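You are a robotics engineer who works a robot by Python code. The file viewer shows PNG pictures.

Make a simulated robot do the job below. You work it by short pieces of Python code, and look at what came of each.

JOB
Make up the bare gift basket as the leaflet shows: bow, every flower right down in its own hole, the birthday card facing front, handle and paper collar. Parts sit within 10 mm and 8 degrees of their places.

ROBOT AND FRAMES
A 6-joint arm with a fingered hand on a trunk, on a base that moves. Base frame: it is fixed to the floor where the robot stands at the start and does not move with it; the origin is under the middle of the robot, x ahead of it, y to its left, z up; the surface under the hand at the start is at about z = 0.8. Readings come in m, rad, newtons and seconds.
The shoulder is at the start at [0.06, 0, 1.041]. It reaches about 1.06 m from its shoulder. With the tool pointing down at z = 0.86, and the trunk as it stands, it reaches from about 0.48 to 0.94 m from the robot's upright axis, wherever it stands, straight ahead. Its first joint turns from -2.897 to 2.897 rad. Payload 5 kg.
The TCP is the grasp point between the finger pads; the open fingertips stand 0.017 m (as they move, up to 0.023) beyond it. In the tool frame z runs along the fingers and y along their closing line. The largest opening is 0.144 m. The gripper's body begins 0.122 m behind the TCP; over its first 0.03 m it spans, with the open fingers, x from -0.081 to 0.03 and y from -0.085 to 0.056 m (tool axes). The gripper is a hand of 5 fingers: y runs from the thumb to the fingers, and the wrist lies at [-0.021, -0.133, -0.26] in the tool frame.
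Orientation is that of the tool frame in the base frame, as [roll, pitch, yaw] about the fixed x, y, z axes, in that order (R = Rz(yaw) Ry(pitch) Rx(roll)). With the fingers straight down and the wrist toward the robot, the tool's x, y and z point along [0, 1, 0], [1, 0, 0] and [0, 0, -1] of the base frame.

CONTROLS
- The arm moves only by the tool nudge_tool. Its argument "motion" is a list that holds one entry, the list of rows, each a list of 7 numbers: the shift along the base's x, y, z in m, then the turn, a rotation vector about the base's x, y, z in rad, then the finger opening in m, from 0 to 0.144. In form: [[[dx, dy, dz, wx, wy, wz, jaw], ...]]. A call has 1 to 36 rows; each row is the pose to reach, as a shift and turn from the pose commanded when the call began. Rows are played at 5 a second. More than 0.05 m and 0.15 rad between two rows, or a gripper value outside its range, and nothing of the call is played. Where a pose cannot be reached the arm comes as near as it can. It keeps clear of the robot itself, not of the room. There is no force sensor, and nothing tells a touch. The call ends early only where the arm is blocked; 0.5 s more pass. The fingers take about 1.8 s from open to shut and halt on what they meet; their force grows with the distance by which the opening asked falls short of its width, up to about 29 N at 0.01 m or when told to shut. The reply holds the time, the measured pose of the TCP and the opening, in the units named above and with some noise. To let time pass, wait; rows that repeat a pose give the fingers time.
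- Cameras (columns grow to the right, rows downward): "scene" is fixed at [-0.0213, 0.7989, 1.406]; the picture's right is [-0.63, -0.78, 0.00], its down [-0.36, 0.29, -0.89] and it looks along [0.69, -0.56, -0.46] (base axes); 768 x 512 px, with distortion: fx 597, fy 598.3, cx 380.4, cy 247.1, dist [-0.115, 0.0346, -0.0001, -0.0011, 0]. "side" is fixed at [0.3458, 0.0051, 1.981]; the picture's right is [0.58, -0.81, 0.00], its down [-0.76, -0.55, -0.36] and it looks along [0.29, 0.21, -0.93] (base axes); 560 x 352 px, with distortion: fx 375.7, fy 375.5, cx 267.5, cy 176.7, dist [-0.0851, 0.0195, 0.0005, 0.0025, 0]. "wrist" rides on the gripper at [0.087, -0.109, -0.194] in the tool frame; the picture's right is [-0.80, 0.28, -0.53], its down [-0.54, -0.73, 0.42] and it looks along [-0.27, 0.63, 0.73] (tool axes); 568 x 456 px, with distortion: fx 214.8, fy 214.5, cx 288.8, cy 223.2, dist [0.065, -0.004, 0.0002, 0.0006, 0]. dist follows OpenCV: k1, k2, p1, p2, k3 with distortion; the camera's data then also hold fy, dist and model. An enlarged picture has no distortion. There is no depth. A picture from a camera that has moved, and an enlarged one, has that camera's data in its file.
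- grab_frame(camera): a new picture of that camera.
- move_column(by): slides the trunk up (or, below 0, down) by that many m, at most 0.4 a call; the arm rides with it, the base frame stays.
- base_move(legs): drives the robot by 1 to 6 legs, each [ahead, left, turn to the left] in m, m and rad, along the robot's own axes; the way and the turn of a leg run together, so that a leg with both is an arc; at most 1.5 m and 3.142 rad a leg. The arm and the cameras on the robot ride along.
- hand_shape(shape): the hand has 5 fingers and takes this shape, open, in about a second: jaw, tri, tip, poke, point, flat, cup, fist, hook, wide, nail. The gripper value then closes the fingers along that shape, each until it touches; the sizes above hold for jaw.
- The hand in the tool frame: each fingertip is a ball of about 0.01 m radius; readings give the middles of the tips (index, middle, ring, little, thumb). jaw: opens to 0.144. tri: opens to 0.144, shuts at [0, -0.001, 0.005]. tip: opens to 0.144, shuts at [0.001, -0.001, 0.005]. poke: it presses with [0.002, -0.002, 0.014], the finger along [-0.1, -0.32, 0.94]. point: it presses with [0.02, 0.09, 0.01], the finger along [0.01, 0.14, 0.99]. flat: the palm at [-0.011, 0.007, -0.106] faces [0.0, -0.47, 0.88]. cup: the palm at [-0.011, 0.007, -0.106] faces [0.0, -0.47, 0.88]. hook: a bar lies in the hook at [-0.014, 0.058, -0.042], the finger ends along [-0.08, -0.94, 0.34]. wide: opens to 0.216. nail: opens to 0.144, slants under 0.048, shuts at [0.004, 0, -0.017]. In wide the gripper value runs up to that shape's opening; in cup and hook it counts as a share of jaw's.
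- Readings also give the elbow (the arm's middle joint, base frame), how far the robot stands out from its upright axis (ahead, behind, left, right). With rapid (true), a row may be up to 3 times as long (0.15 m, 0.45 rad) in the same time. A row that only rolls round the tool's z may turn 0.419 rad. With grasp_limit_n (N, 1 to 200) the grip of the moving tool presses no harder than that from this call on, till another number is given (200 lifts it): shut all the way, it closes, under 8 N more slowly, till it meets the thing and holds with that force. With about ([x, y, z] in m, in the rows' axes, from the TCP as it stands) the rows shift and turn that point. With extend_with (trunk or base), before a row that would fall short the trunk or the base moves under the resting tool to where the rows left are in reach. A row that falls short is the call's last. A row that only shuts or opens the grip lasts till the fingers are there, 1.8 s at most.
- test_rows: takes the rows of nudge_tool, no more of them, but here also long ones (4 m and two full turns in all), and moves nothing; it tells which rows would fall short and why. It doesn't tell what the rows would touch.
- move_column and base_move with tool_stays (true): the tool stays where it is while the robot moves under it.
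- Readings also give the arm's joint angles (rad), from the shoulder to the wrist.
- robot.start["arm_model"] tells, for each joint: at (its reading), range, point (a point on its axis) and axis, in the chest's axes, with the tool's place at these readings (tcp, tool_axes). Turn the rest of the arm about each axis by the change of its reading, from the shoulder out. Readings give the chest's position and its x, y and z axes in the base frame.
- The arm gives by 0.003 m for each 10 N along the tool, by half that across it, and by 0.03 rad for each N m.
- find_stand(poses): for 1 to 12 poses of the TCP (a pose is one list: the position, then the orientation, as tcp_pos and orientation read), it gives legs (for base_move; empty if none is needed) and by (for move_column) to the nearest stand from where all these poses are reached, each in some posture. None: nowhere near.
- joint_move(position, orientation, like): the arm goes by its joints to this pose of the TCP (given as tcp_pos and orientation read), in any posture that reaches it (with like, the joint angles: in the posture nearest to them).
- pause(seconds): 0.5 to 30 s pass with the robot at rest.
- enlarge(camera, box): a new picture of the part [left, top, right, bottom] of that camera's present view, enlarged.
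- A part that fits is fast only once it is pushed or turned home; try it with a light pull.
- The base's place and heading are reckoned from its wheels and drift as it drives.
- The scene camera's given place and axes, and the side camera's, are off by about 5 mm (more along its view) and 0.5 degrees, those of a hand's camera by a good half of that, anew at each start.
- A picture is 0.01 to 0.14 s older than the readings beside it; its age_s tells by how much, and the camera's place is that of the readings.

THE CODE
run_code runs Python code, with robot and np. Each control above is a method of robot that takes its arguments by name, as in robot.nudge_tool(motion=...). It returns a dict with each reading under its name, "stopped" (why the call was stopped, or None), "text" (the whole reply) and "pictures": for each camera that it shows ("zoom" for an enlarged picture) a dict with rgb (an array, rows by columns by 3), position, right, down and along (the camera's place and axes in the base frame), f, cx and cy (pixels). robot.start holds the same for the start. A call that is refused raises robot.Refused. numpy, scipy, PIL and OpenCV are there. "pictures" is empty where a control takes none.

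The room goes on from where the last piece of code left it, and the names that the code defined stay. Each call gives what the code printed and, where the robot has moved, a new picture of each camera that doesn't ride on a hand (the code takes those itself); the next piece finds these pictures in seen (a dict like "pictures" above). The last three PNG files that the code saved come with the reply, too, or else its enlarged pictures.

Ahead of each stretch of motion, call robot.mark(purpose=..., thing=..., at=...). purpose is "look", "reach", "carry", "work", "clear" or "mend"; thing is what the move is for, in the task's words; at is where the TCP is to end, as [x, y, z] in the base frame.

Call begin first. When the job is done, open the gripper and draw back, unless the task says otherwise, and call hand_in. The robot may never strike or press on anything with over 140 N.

Request:
begin()

```text
The code runs in /workdir/runs/start0.
clock: 0.0
tcp_pos: [0.5245, -0.006, 1.1387]
orientation: [3.141, 0.0, 1.57]
opening: 0.1436
shape: jaw
fingertips: [[0.0094, 0.081, 0.0053], [-0.0154, 0.0826, 0.0055], [-0.0393, 0.0835, 0.0002], [-0.0614, 0.0803, -0.0256], [-0.0004, -0.0826, 0.0025]]
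joint angles: [0.082, -0.337, 0.0, 1.972, -0.204, 1.007, -0.377]
elbow: [-0.0185, 0.008, 1.3887]
trunk travel left (down, up): [-0.45, 0.14]
robot x, y, heading: [-0.0032, 0.0031, -0.006]
stands out: [0.633, 0.319, 0.319, 0.319]
chest position: [0.0011, 0.0002, 1.0412]
chest axes: [[1.0, 0.0, -0.0003], [0.0, 1.0, -0.0004], [0.0003, 0.0004, 1.0]]
at 0 s; pictures: scene, side
```

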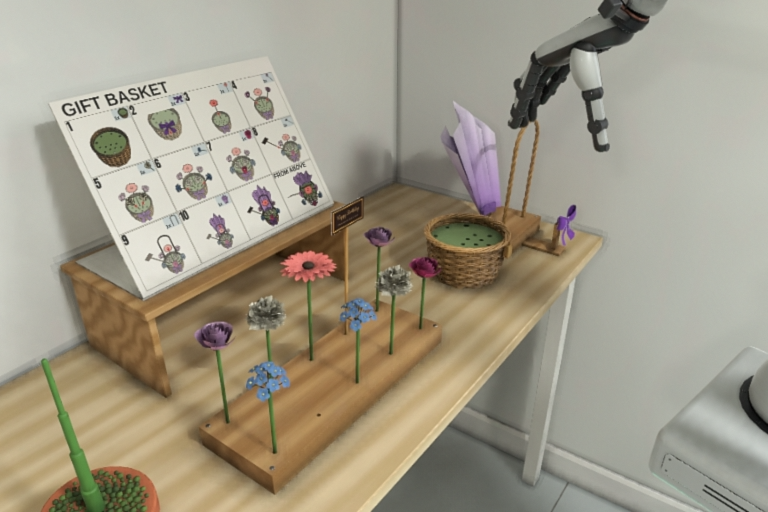

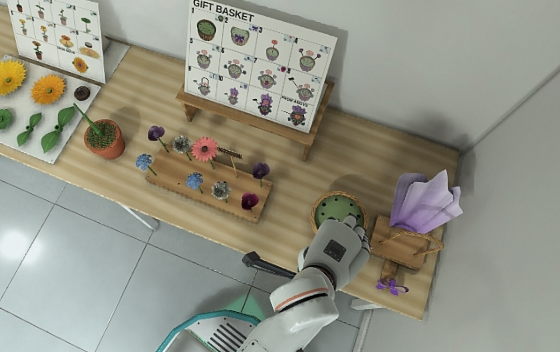

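```python
from PIL import Image
import cv2
print(robot.start.keys())
print(robot.start['arm_model'])
def save(p,name,scale=1):
    im=Image.fromarray(p['rgb'] if isinstance(p,dict) else p)
    if scale!=1: im=im.resize((int(im.width*scale),int(im.height*scale)),Image.LANCZOS)
    im.save(name)
r=robot.enlarge(camera='scene',box=[40,50,340,300]); z=r['pictures']['zoom']; print({k:v for k,v in z.items() if k!='rgb'}, z['rgb'].shape); save(z,'a.png')
r=robot.enlarge(camera='side',box=[175,0,345,140]); save(r['pictures']['zoom'],'b.png')
r=robot.grab_frame(camera='wrist'); save(r['pictures']['wrist'],'c.png',2); print(r['text'])
```

```text
dict_keys(['stopped', 'text', 'clock', 'tcp_pos', 'orientation', 'opening', 'shape', 'fingertips', 'joint angles', 'elbow', 'trunk travel left (down, up)', 'robot x, y, heading', 'stands out', 'chest position', 'chest axes', 'pictures', 'arm_model'])
{'at': [0.08221, -0.33632, 0.0, 1.97275, -0.20368, 1.00688, -0.37699], 'range': [[-2.86234, 2.86234], [-1.46608, 2.05949], [0.0, 0.0], [0.03491, 2.56563], [-2.86234, 2.86234], [-2.86234, 2.86234], [-3.00197, 3.00197]], 'point': [[0.0597, -0.0003, -0.1714], [0.0597, -0.0004, 0.0003], [0.0247, 0.0024, 0.1004], [-0.02, 0.006, 0.3471], [0.1131, -0.005, 0.3776], [0.3906, -0.0278, 0.3593], [0.4327, -0.0278, 0.3034]], 'axis': [[0.0003, 0.0004, -1.0], [0.0821, 0.9966, 0.0004], [0.0, 0.0, 0.0], [0.0821, 0.9966, 0.0004], [0.9945, -0.0819, -0.0653], [0.5556, 0.8052, -0.207], [0.6021, 0.0004, -0.7984]], 'slides': [False, False, False, False, False, False, False], 'tcp': [0.524, -0.0064, 0.0992], 'tool_axes': [[0.0, 1.0, 0.0005], [1.0, 0.0, 0.0004], [0.0004, 0.0005, -1.0]]}
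{'position': array([-0.0213,  0.7989,  1.406 ]), 'right': array([-0.6288, -0.7775,  0.    ]), 'down': array([-0.3565,  0.2883, -0.8887]), 'along': array([ 0.691 , -0.5588, -0.4585]), 'f': 1172.5, 'cx': 773.4, 'cy': 404.5, 'age_s': 0.098} (512, 768, 3)
taken
at 0 s; pictures: a.png, b.png, c.png
```

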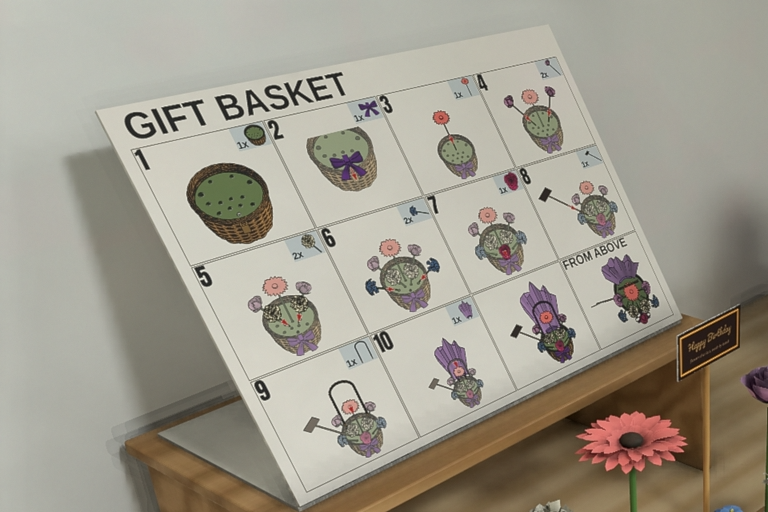

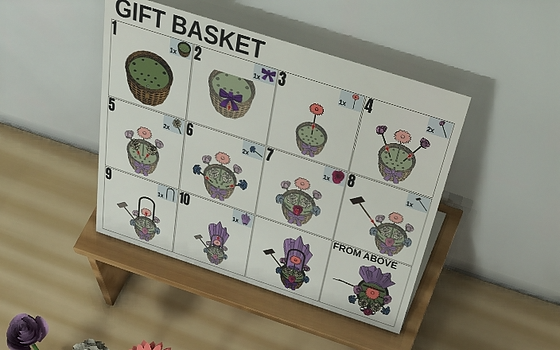

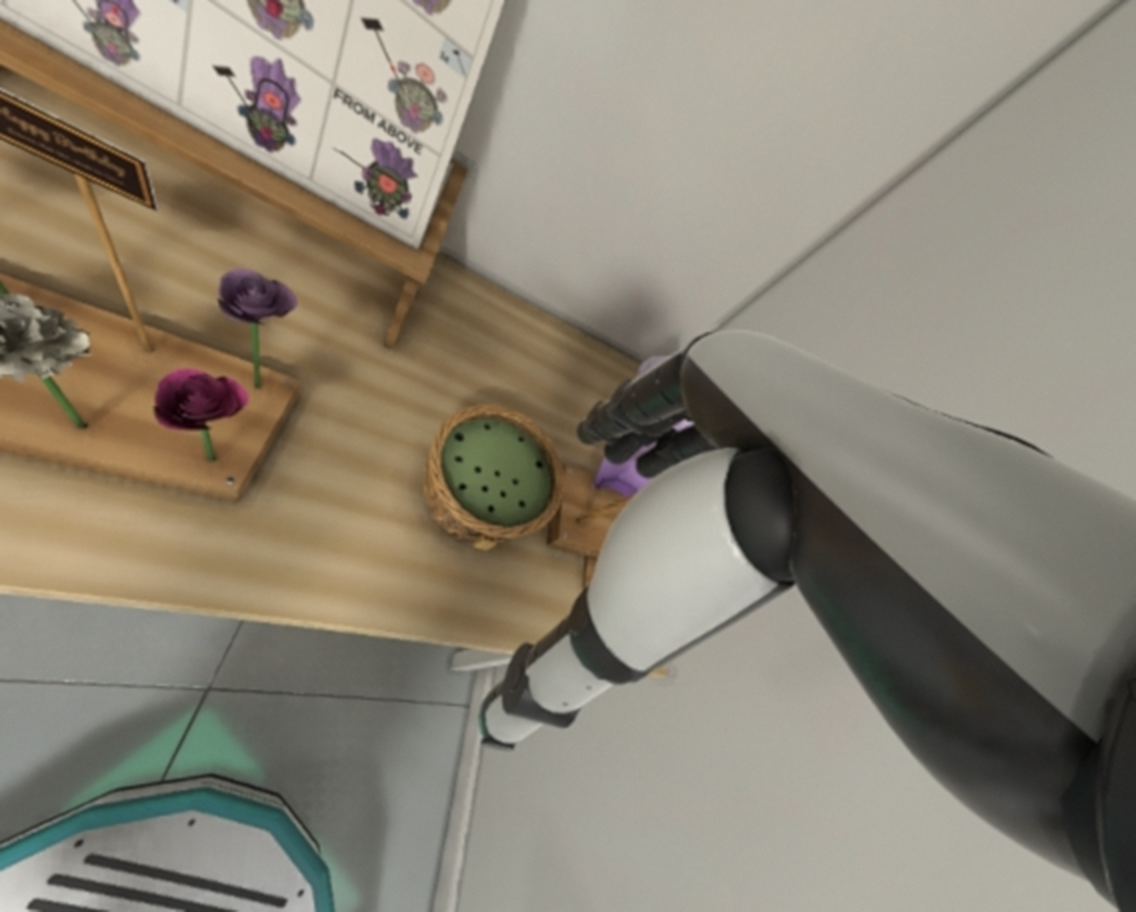

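```python
def zoom(cam,box,name=None,scale=1):
    r=robot.enlarge(camera=cam,box=[float(b) for b in box]); z=r['pictures']['zoom']
    if name: save(z,name,scale)
    return z
zoom('scene',[70,95,200,182],'a.png',1.5)
zoom('scene',[175,70,305,157],'b.png',1.5)
zoom('scene',[100,150,230,237],'c.png',1.5)
```

```text
at 0 s; pictures: a.png, b.png, c.png
```

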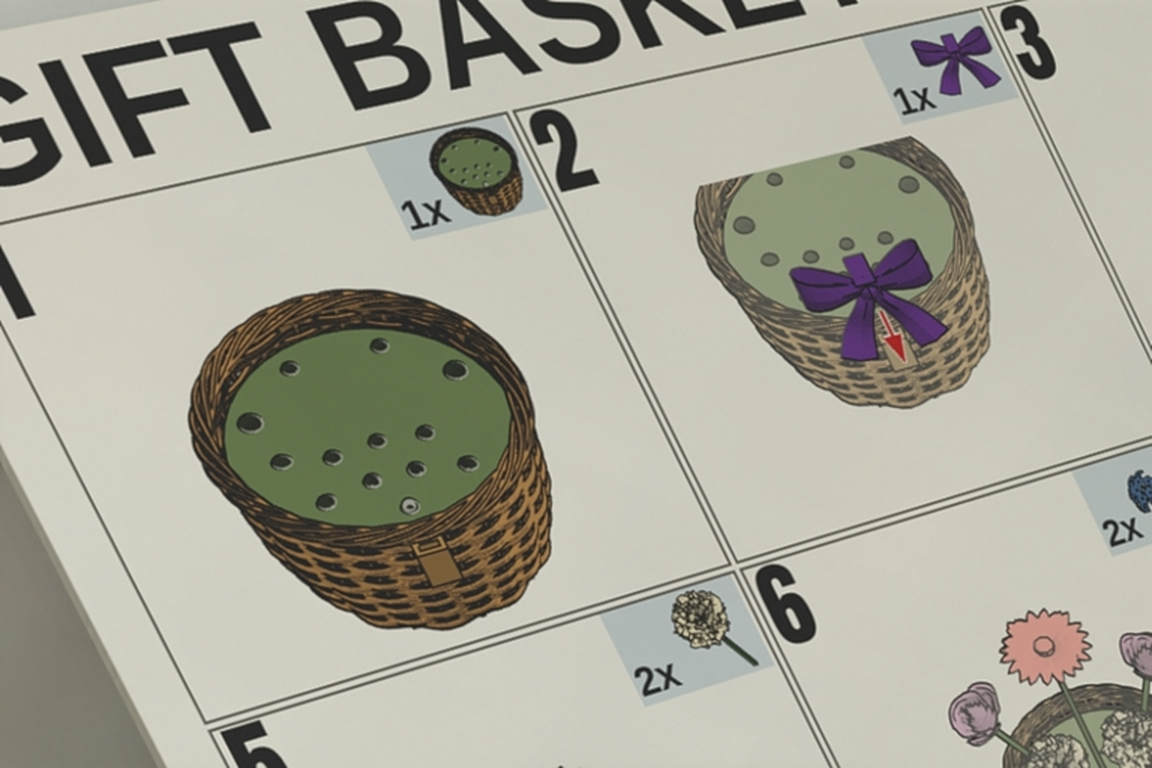

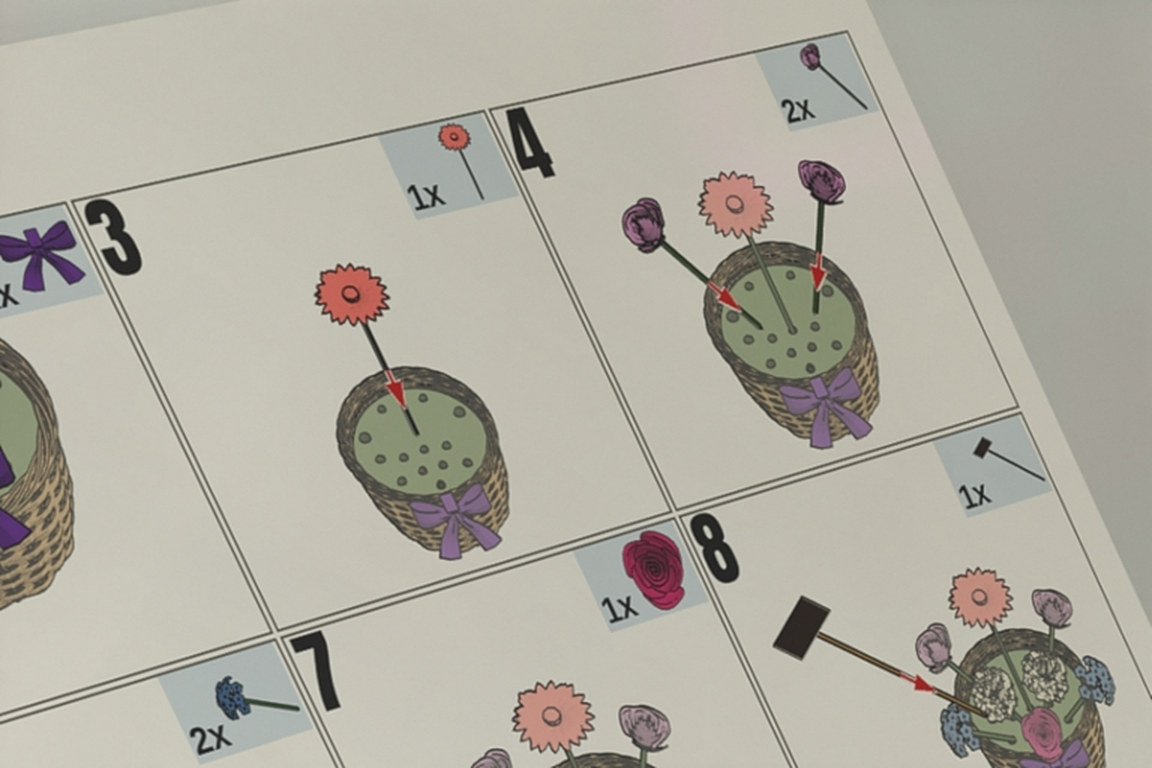

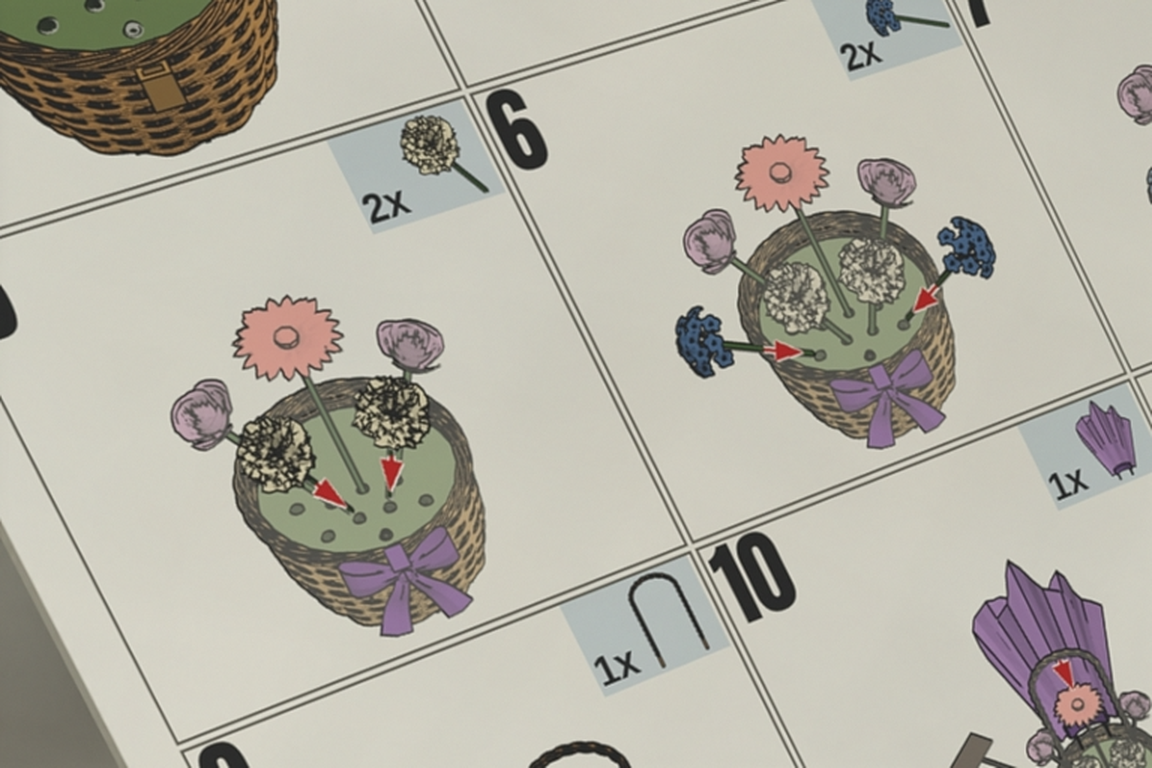

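```python
zoom('scene',[205,120,335,207],'a.png',1.5)
zoom('scene',[130,200,260,287],'b.png',1.5)
zoom('scene',[220,155,350,242],'c.png',1.5)
```

```text
at 0 s; pictures: a.png, b.png, c.png
```

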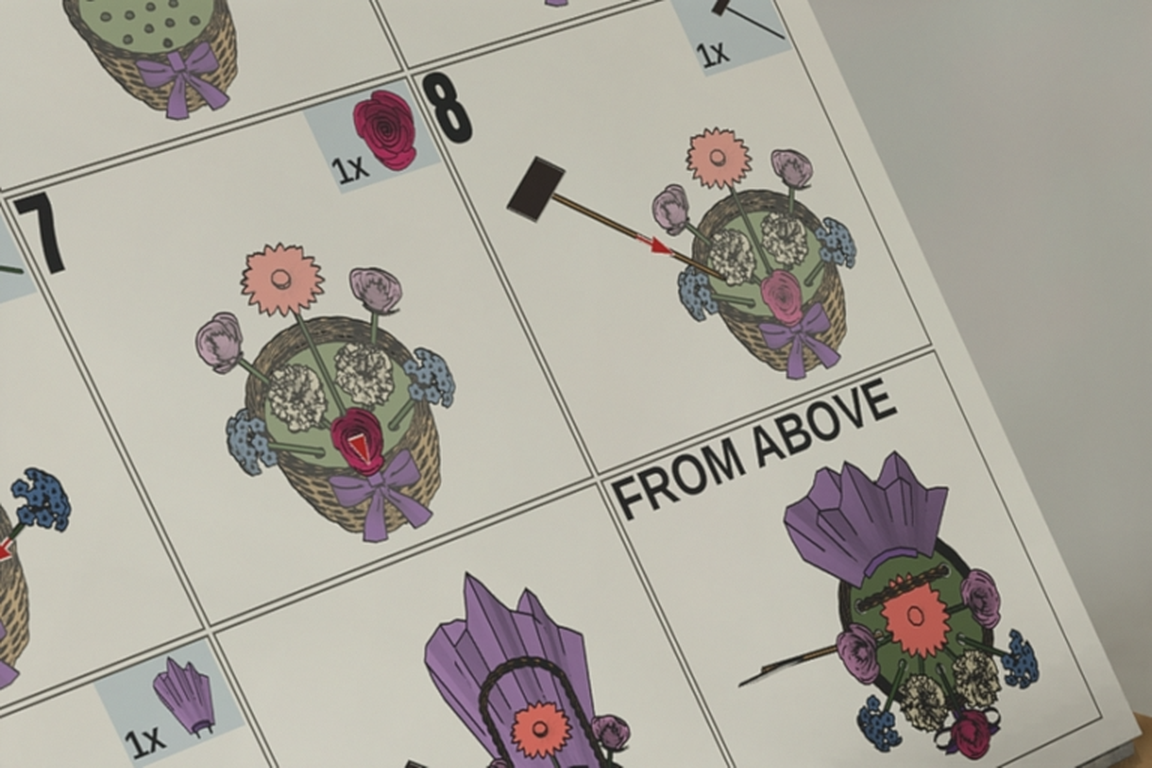

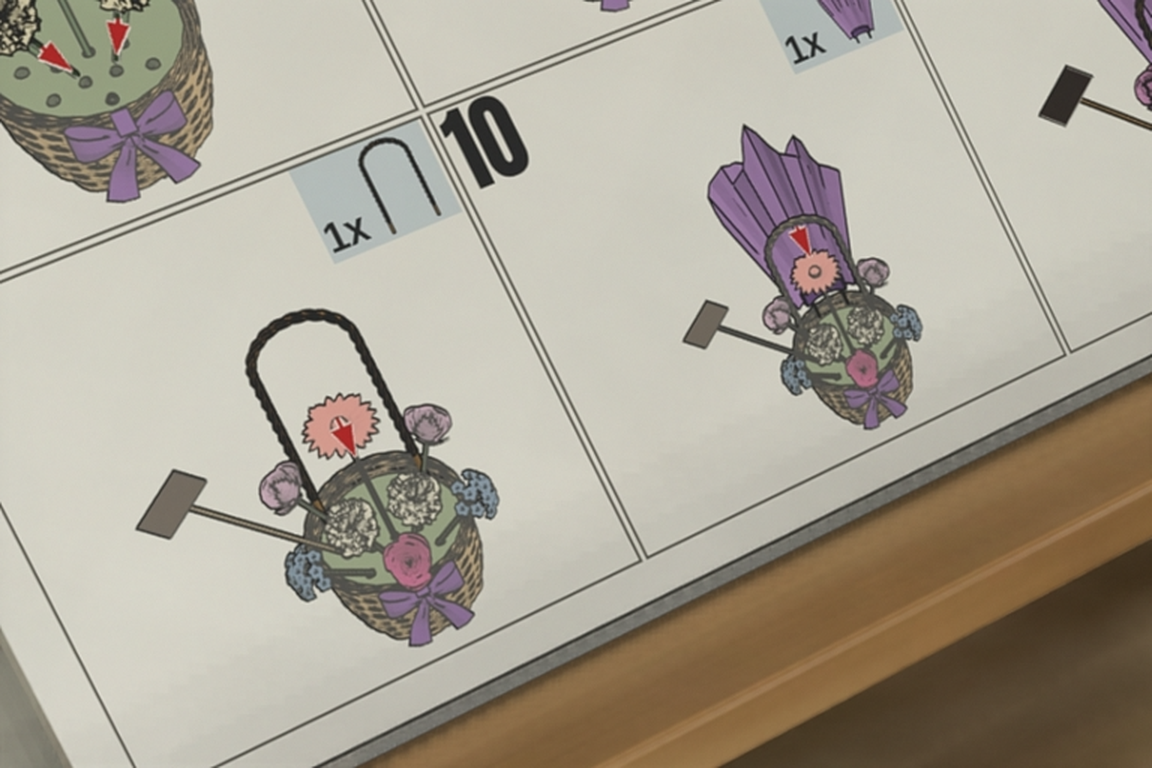

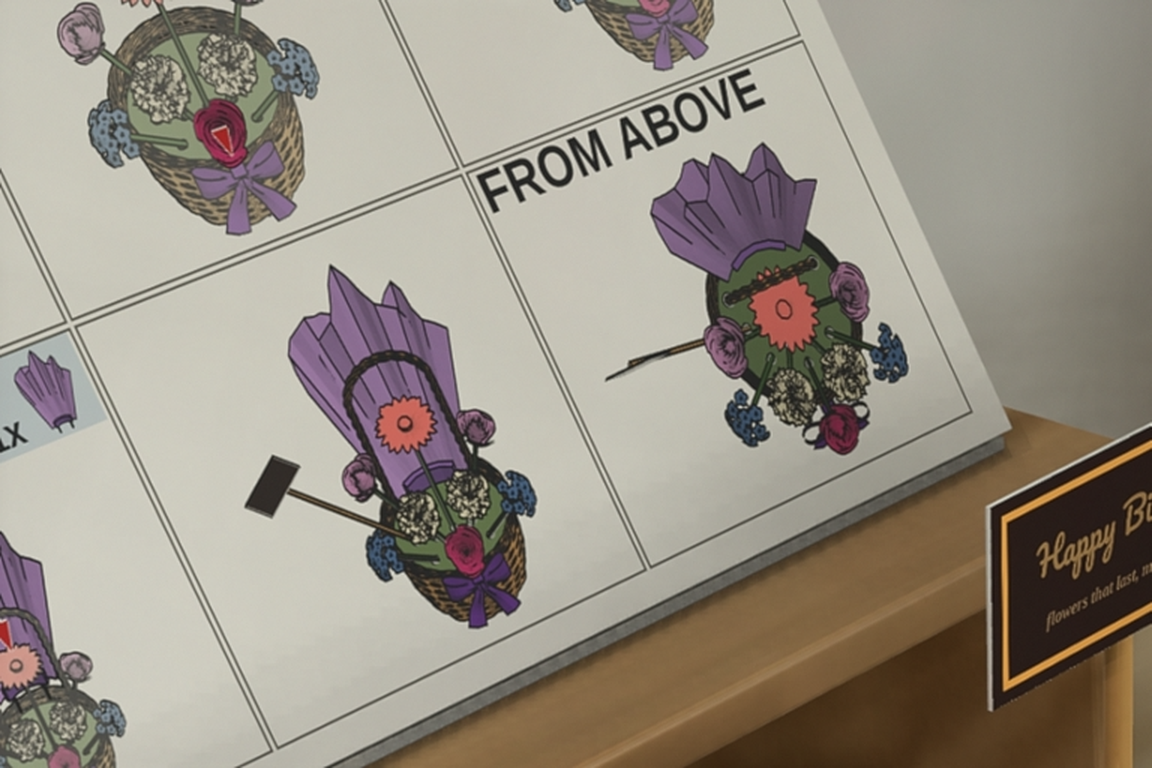

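```python
zoom('scene',[405,200,533,290],'a.png',1.5)
zoom('scene',[420,90,620,270],'b.png',1.5)
zoom('scene',[180,190,460,500],'c.png',1.5)
```

```text
at 0 s; pictures: a.png, b.png, c.png
```

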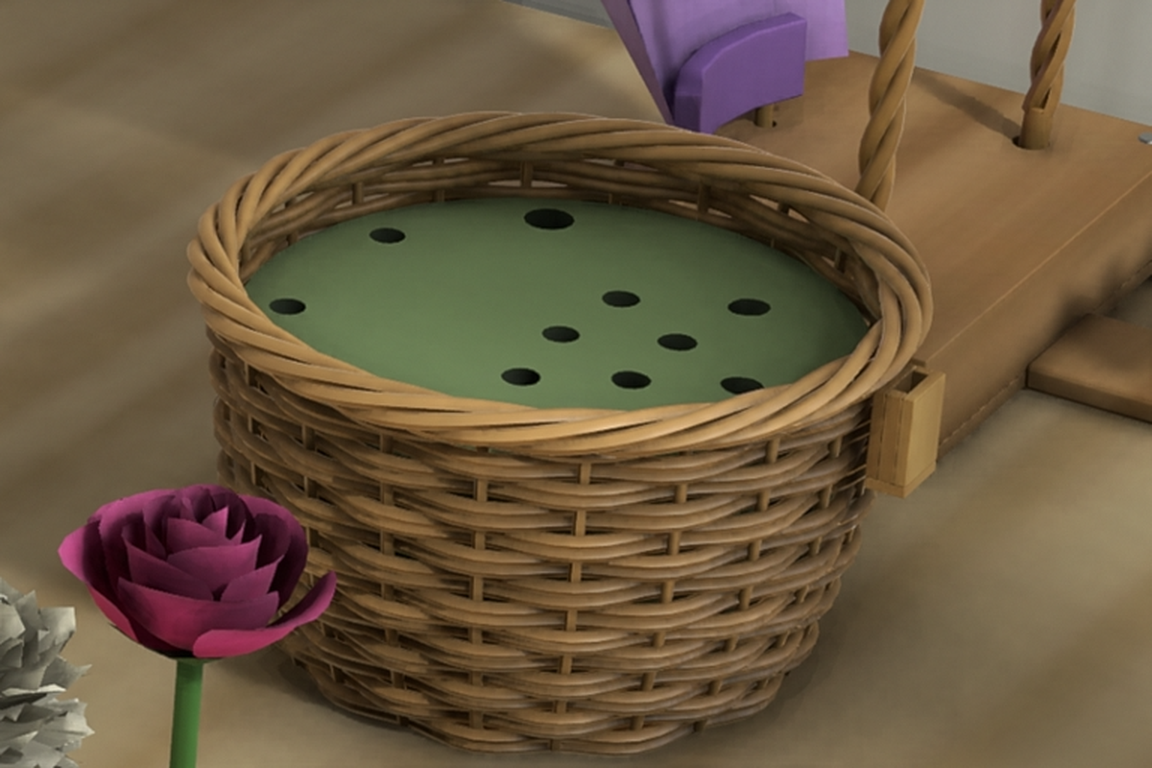

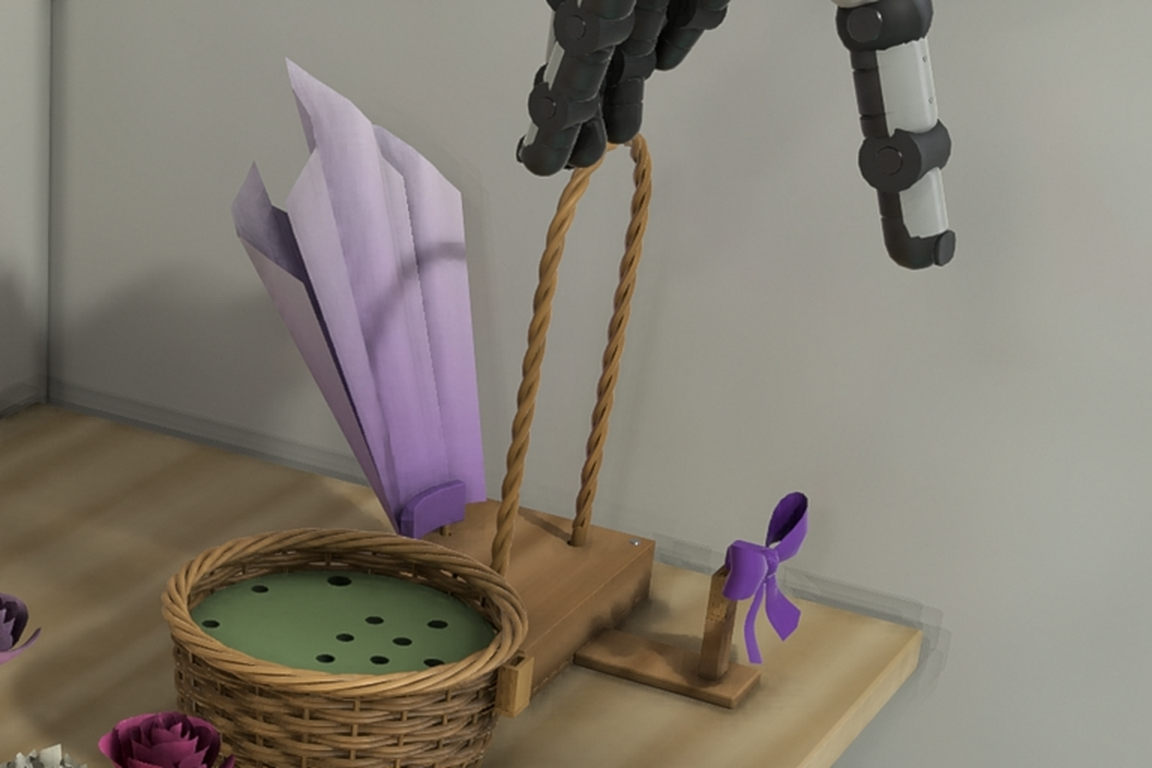

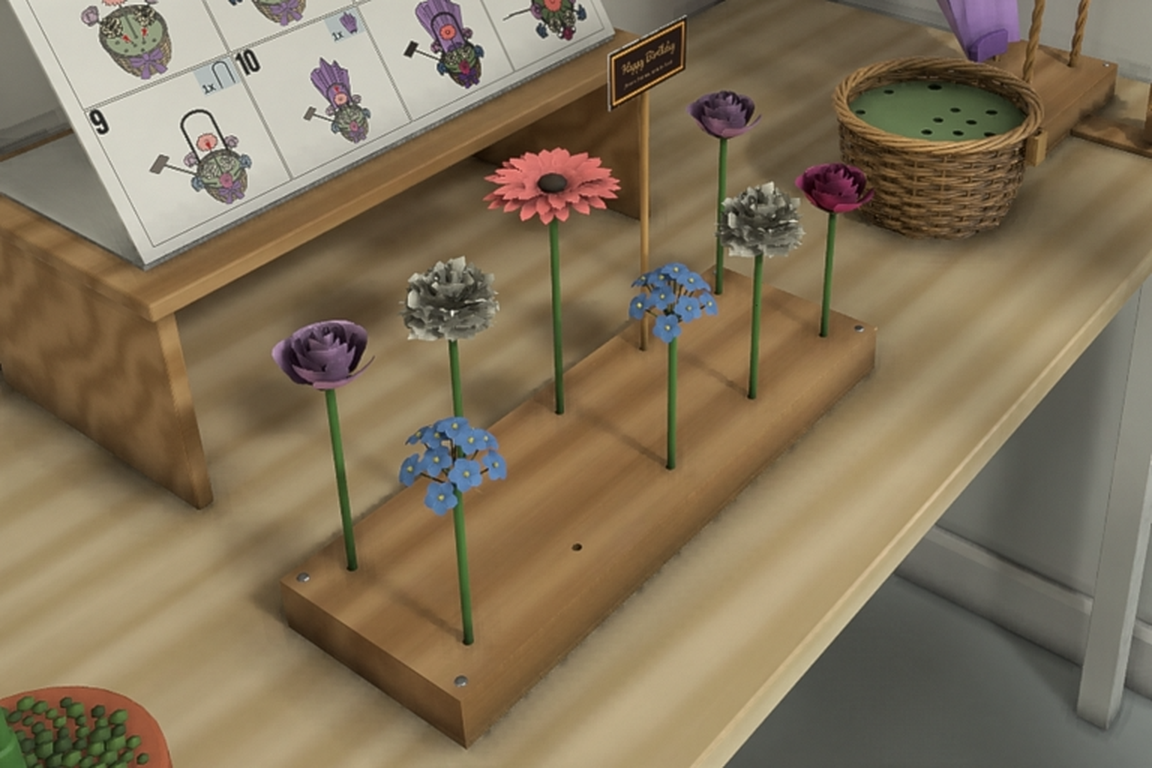

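```python
zoom('side',[300,160,480,310],'a.png',2)
zoom('wrist',[200,190,300,285],'b.png',2)
zoom('side',[125,115,285,230],'c.png',2)
```

```text
at 0 s; pictures: a.png, b.png, c.png
```

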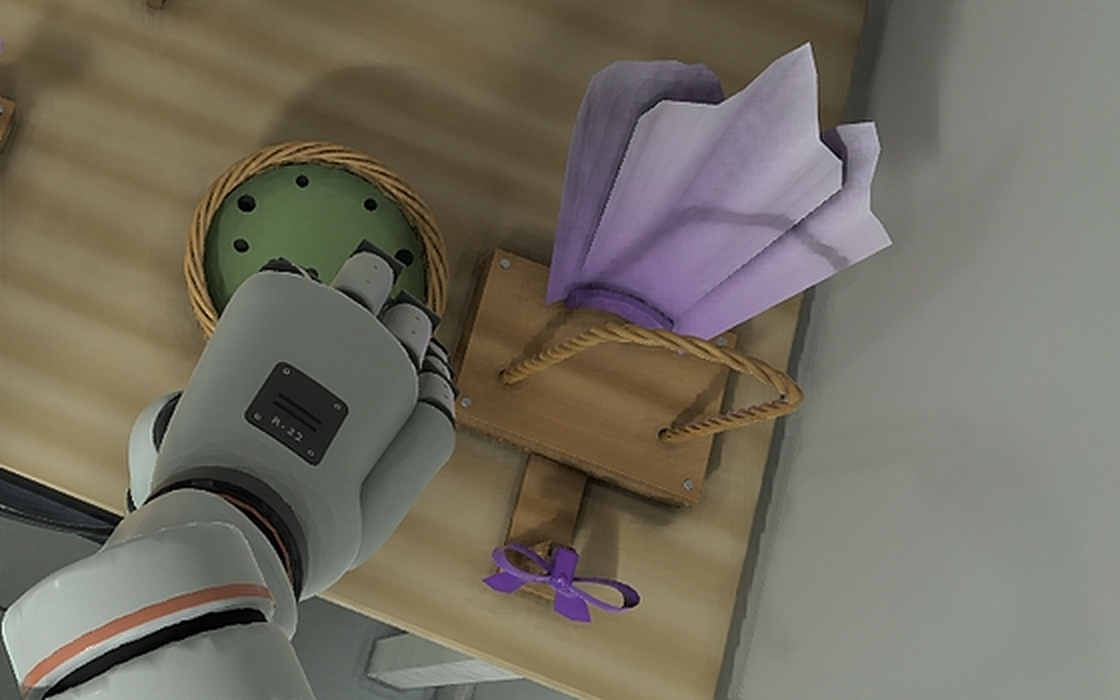

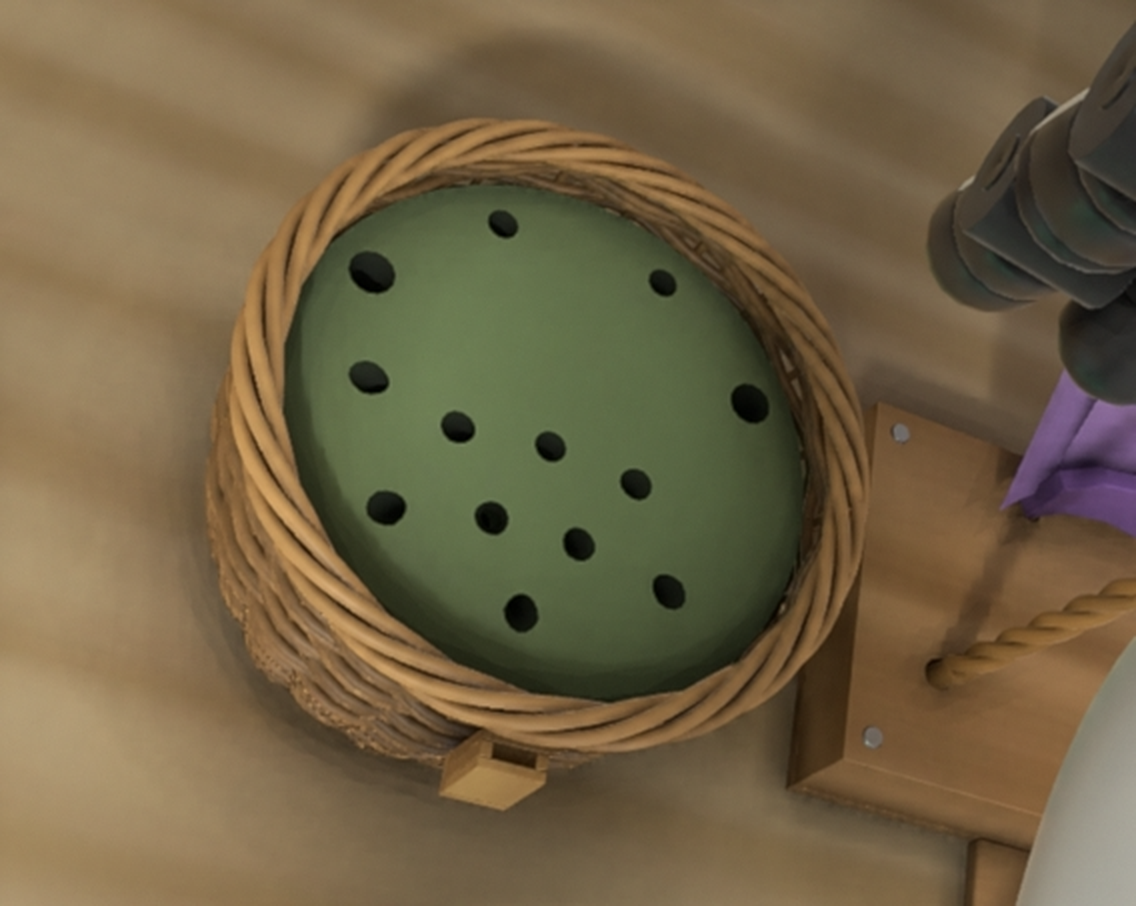

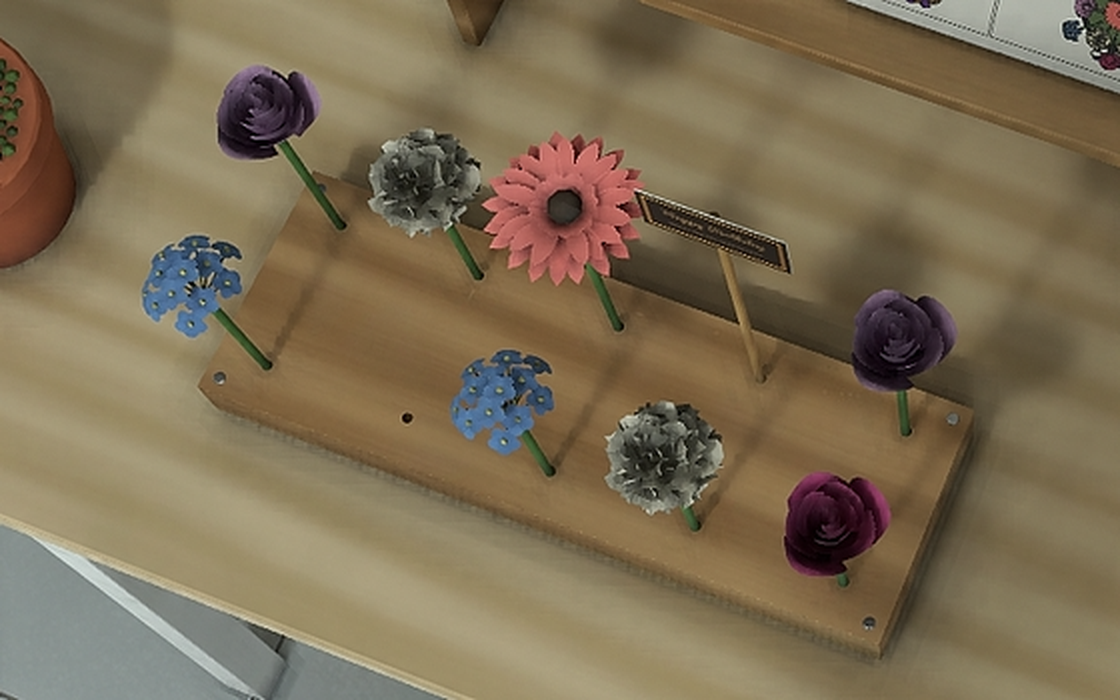

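```python
from scipy.spatial.transform import Rotation as Rot
from scipy.optimize import least_squares
import pickle, time
np.set_printoptions(precision=4,suppress=True,linewidth=150)
A=np.array
def unit(v): v=A(v,float); return v/np.linalg.norm(v)
def camR(z):
    M=np.stack([z['right'],z['down'],z['along']],1).astype(float)
    u,s,vt=np.linalg.svd(M); return u@vt
def ray0(z,u,v):
    d=camR(z)@A([(u-z['cx'])/z['f'],(v-z['cy'])/z['f'],1.]); return A(z['position'],float),unit(d)
def proj0(z,P):
    q=(A(P,float)-z['position'])@camR(z)
    return np.stack([z['cx']+z['f']*q[...,0]/q[...,2],z['cy']+z['f']*q[...,1]/q[...,2]],-1)
def tri(rays):
    M=np.zeros((3,3));b=np.zeros(3)
    for o,d in rays:
        Q=np.eye(3)-np.outer(d,d);M+=Q;b+=Q@o
    P=np.linalg.solve(M,b)
    return P,[float(np.linalg.norm(np.cross(P-o,d))) for o,d in rays]
def onz(r,z):
    o,d=r; return o+d*(z-o[2])/d[2]
S0=robot.start
Z={}
Z['sc_b']=zoom('scene',[405,200,533,285])
Z['si_b']=zoom('side',[300,180,394,239])
Z['wr_b']=zoom('wrist',[200,195,295,271])
Z['sc_L']=zoom('scene',[40,50,340,300])
for k in Z: print(k,Z[k]['f'],Z[k]['cx'],Z[k]['cy'],Z[k]['position'],Z[k]['rgb'].shape)
def dark_blobs(z,thr=45,amin=30,amax=3000):
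    g=z['rgb'].astype(float)
    m=(g.max(2)<thr).astype(np.uint8)
    n,l,st,c=cv2.connectedComponentsWithStats(m)
    out=[]
    for i in range(1,n):
        if amin<st[i,4]<amax:
            ring=cv2.dilate((l==i).astype(np.uint8),np.ones((9,9),np.uint8)).astype(bool)&(l!=i)
            col=g[ring].mean(0)
            out.append((c[i][0],c[i][1],st[i,4],st[i,2],st[i,3],col[1]-col[0]))
    return A(out)
for k in ['sc_b','si_b','wr_b']:
    b=dark_blobs(Z[k],55); print(k); print(b[b[:,5]>5])
save(Z['sc_b'],'a.png',1.5);save(Z['si_b'],'b.png',2);save(Z['wr_b'],'c.png',2)
```

```text
sc_b 3541.8 -145.9 283.2 [-0.0213  0.7989  1.406 ] (512, 768, 3)
si_b 2204.7 -190.1 -19.4 [0.3458 0.0051 1.981 ] (350, 560, 3)
wr_b 1281.9 527.9 168.4 [0.4143 0.0818 1.3324] (453, 568, 3)
sc_L 1172.5 773.4 404.5 [-0.0213  0.7989  1.406 ] (512, 768, 3)
sc_b
[[251.7563 166.6599 197.      25.      10.      11.4419]
 [415.1542 211.1498 227.      26.      11.      15.2667]
 [504.8699 216.9071 269.      30.      12.      12.5075]
 [181.9126 216.4612 206.      25.      10.      12.8866]
 [373.1884 235.7729 207.      25.      11.      16.4858]
 [454.8843 241.3388 242.      27.      12.      15.3617]
 [345.5781 265.6456 237.      26.      12.      17.5734]
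 [421.9465 267.893  243.      27.      12.      16.5904]
 [110.1216 470.1757  74.      11.      11.       8.565 ]]
si_b
[[213.7404 115.0577 208.      17.      16.      14.3598]
 [141.2967 143.701  418.      24.      23.      14.3659]
 [302.5541 145.455  222.      18.      16.      12.0685]
 [134.4487 198.7224 263.      20.      18.      17.2201]
 [315.5726 214.3689 854.      72.      62.       6.8601]
 [186.1023 226.302  606.      58.      24.       9.3859]
 [226.156  232.2661 109.      24.      14.      10.6927]
 [229.8367 241.6531  49.      16.      12.       5.5556]]
wr_b
[[257.9404 109.8596 235.      19.      17.      10.8295]
 [176.1561 140.0754 570.      29.      27.      10.6133]
 [357.8468 146.7477 222.      17.      17.       9.0208]
 [174.2554 205.9321 368.      24.      20.      13.3221]
 [412.4664 221.7773 476.      25.      25.       7.2996]
 [229.8878 236.8482 303.      21.      20.      14.699 ]
 [287.625  248.8333 264.      19.      19.      14.0924]
 [340.9819 272.2717 276.      19.      20.      13.0106]
 [185.188  286.9975 399.      24.      21.      11.809 ]
 [250.9193 293.3168 322.      20.      20.      13.7969]
 [305.1871 309.6839 310.      20.      20.      13.0026]
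 [361.5559 339.3582 349.      20.      22.      10.32  ]
 [269.3604 352.7411 394.      22.      24.      10.4398]]
at 0 s; pictures: a.png, b.png, c.png
```

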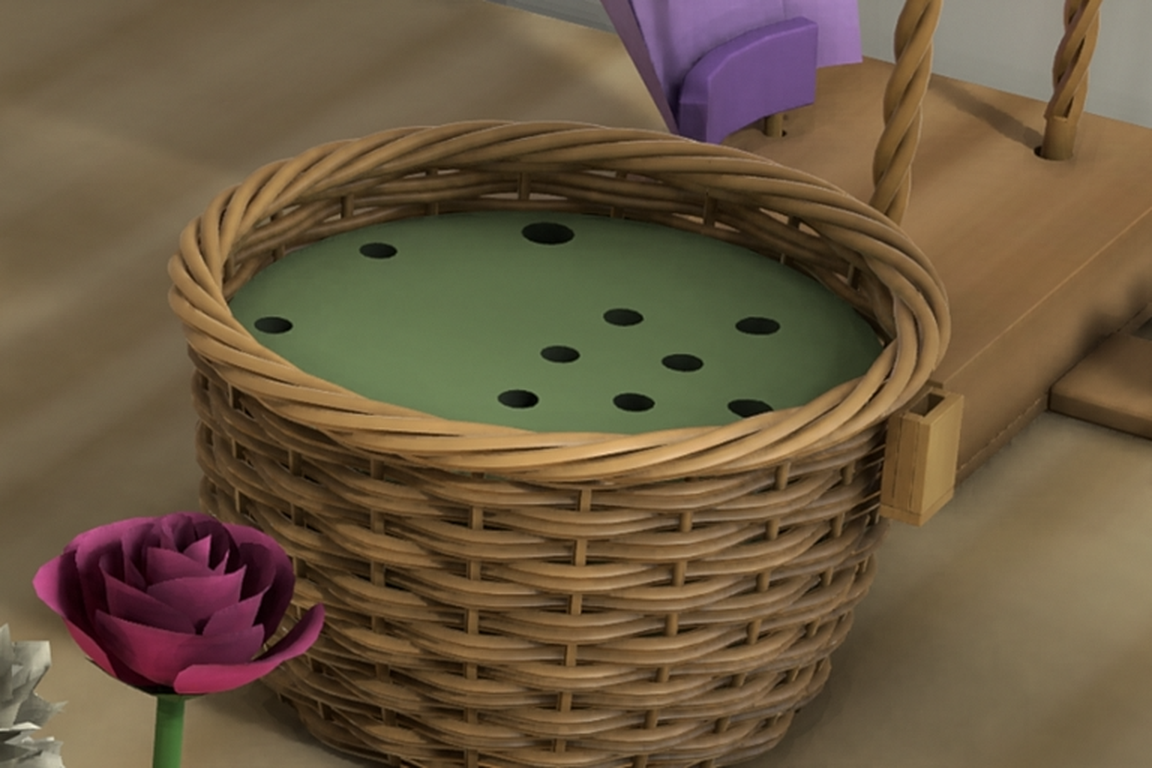

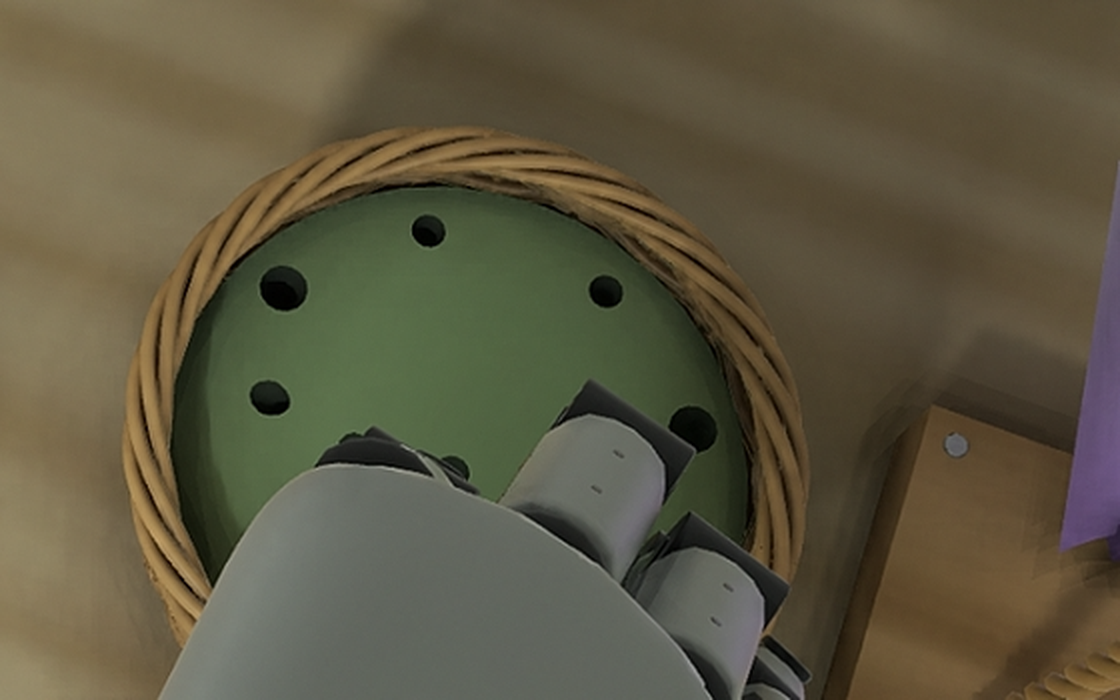

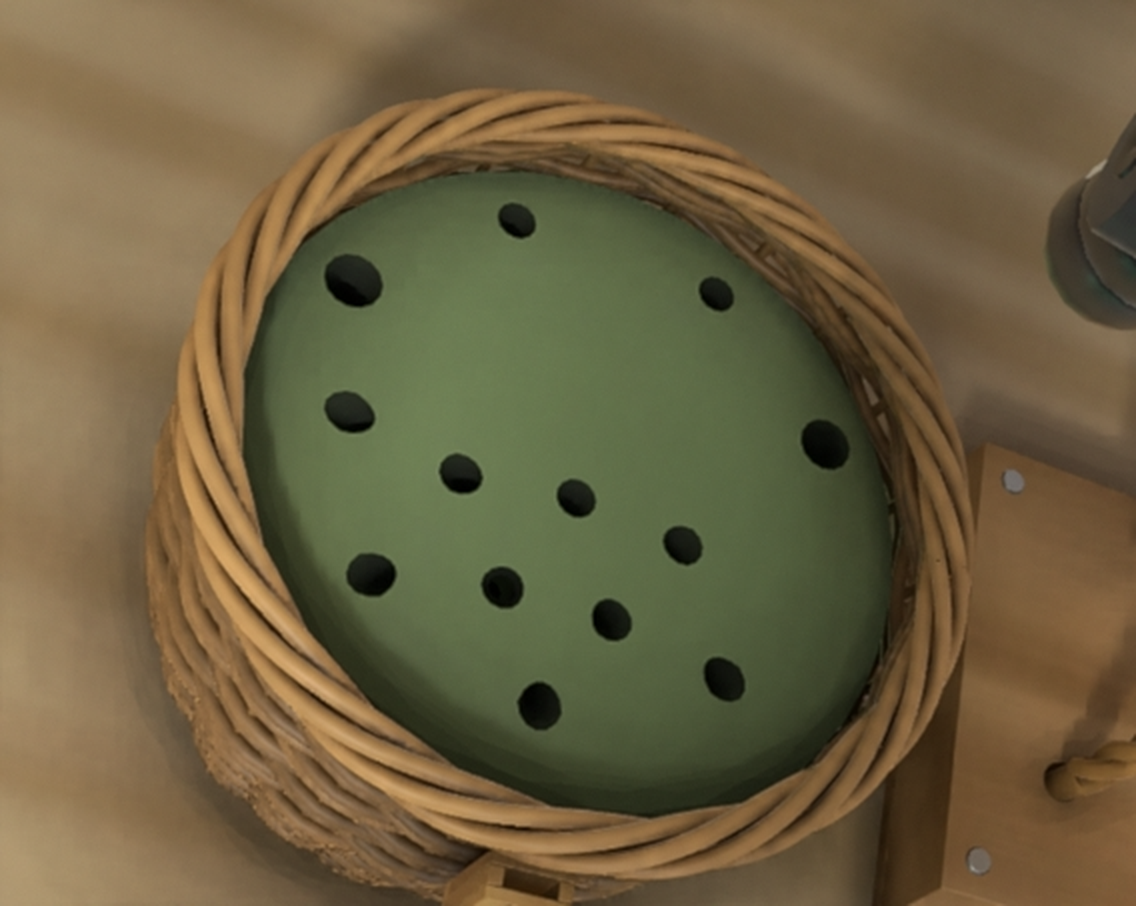

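```python
obs=[]  # (name, zoomdict, u, v)
def add(z,d,scale=1):
    for n,(u,v) in d.items(): obs.append((n,z,(u+.5)/scale-.5,(v+.5)/scale-.5))
for k in Z: Z[k]['cam']={'sc':'scene','si':'side','wr':'wrist'}[k[:2]]
add(Z['wr_b'],dict(cL=(257.94,109.86),hL=(176.16,140.08),cR=(357.85,146.75),card=(174.26,205.93),hR=(412.47,221.78),pL=(229.89,236.85),ger=(287.63,248.83),pR=(340.98,272.27),bL=(185.19,287.0),wL=(250.92,293.32),wR=(305.19,309.68),bR=(361.56,339.36),red=(269.36,352.74)))
add(Z['sc_b'],dict(cR=(251.76,166.66),pR=(415.15,211.15),bR=(504.87,216.91),cL=(181.91,216.46),ger=(373.19,235.77),wR=(454.88,241.34),pL=(345.58,265.65),wL=(421.95,267.89),hR=(364.8,155.2)))
add(Z['si_b'],dict(cL=(213.74,115.06),hL=(141.3,143.7),cR=(302.55,145.46),card=(134.45,198.72)))
names=sorted(set(o[0] for o in obs))
for n in names:
    rs=[ray0(z,u,v) for m,z,u,v in obs if m==n]
    if len(rs)>1: print(n,*tri(rs))
def zoomc(cam,P,name=None,scale=1,mag=6):
    # enlarged view centred on 3D point
    K={'scene':(597,380.4,247.1,768,512,[-0.115,0.0346]),'side':(375.7,267.5,176.7,560,352,[-0.0851,0.0195]),'wrist':(214.8,288.8,223.2,568,456,[0.065,-0.004])}[cam]
    c=S0['pictures'][cam] if cam!='wrist' else robot.grab_frame(camera='wrist')['pictures']['wrist']
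    q=(A(P,float)-c['position'])@camR(c); x,y=q[0]/q[2],q[1]/q[2]; r2=x*x+y*y; s=1+K[5][0]*r2+K[5][1]*r2*r2
    u,v=K[1]+K[0]*x*s,K[2]+K[0]*y*s
    w,h=K[3]/mag/2,K[4]/mag/2
    u=min(max(u,w),K[3]-w);v=min(max(v,h),K[4]-h)
    z=zoom(cam,[u-w,v-h,u+w,v+h],name,scale); z['cam']=cam
    return z
Z['sc_s']=zoom('scene',[480,180,608,265],'a.png',1.5);Z['sc_s']['cam']='scene'
Z['si_s']=zoom('side',[360,215,454,274],'b.png',2);Z['si_s']['cam']='side'
Z['si_w']=zoom('side',[350,250,444,309],'c.png',2);Z['si_w']['cam']='side'
```

```text
bR [ 0.6736 -0.0434  0.8797] [0.0011857436287299888, 0.00118574362873]
cL [0.7501 0.0384 0.876 ] [0.0035411751390578765, 0.004942641662706032, 0.006548719126084941]
cR [ 0.7634 -0.008   0.8757] [0.003526893911846323, 0.004863062565875611, 0.006343054138122965]
card [0.7033 0.0487 0.8453] [0.0018001473462630866, 0.0018001473462631186]
ger [0.6917 0.0011 0.8796] [0.0011493015166575366, 0.0011493015166573997]
hL [0.7312 0.0625 0.8458] [0.0014348052501563717, 0.001434805250156364]
hR [ 0.7372 -0.0424  0.8797] [0.0011809781484948879, 0.001180978148494762]
pL [0.6823 0.024  0.8795] [0.00115476548798327, 0.0011547654879834183]
pR [ 0.6957 -0.0233  0.8797] [0.001174469494285547, 0.0011744694942853642]
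wL [0.6654 0.0058 0.8795] [0.0011531966615716909, 0.001153196661571656]
wR [ 0.6717 -0.0168  0.8797] [0.0011948312192518698, 0.0011948312192517898]
at 0 s; pictures: a.png, b.png, c.png
```

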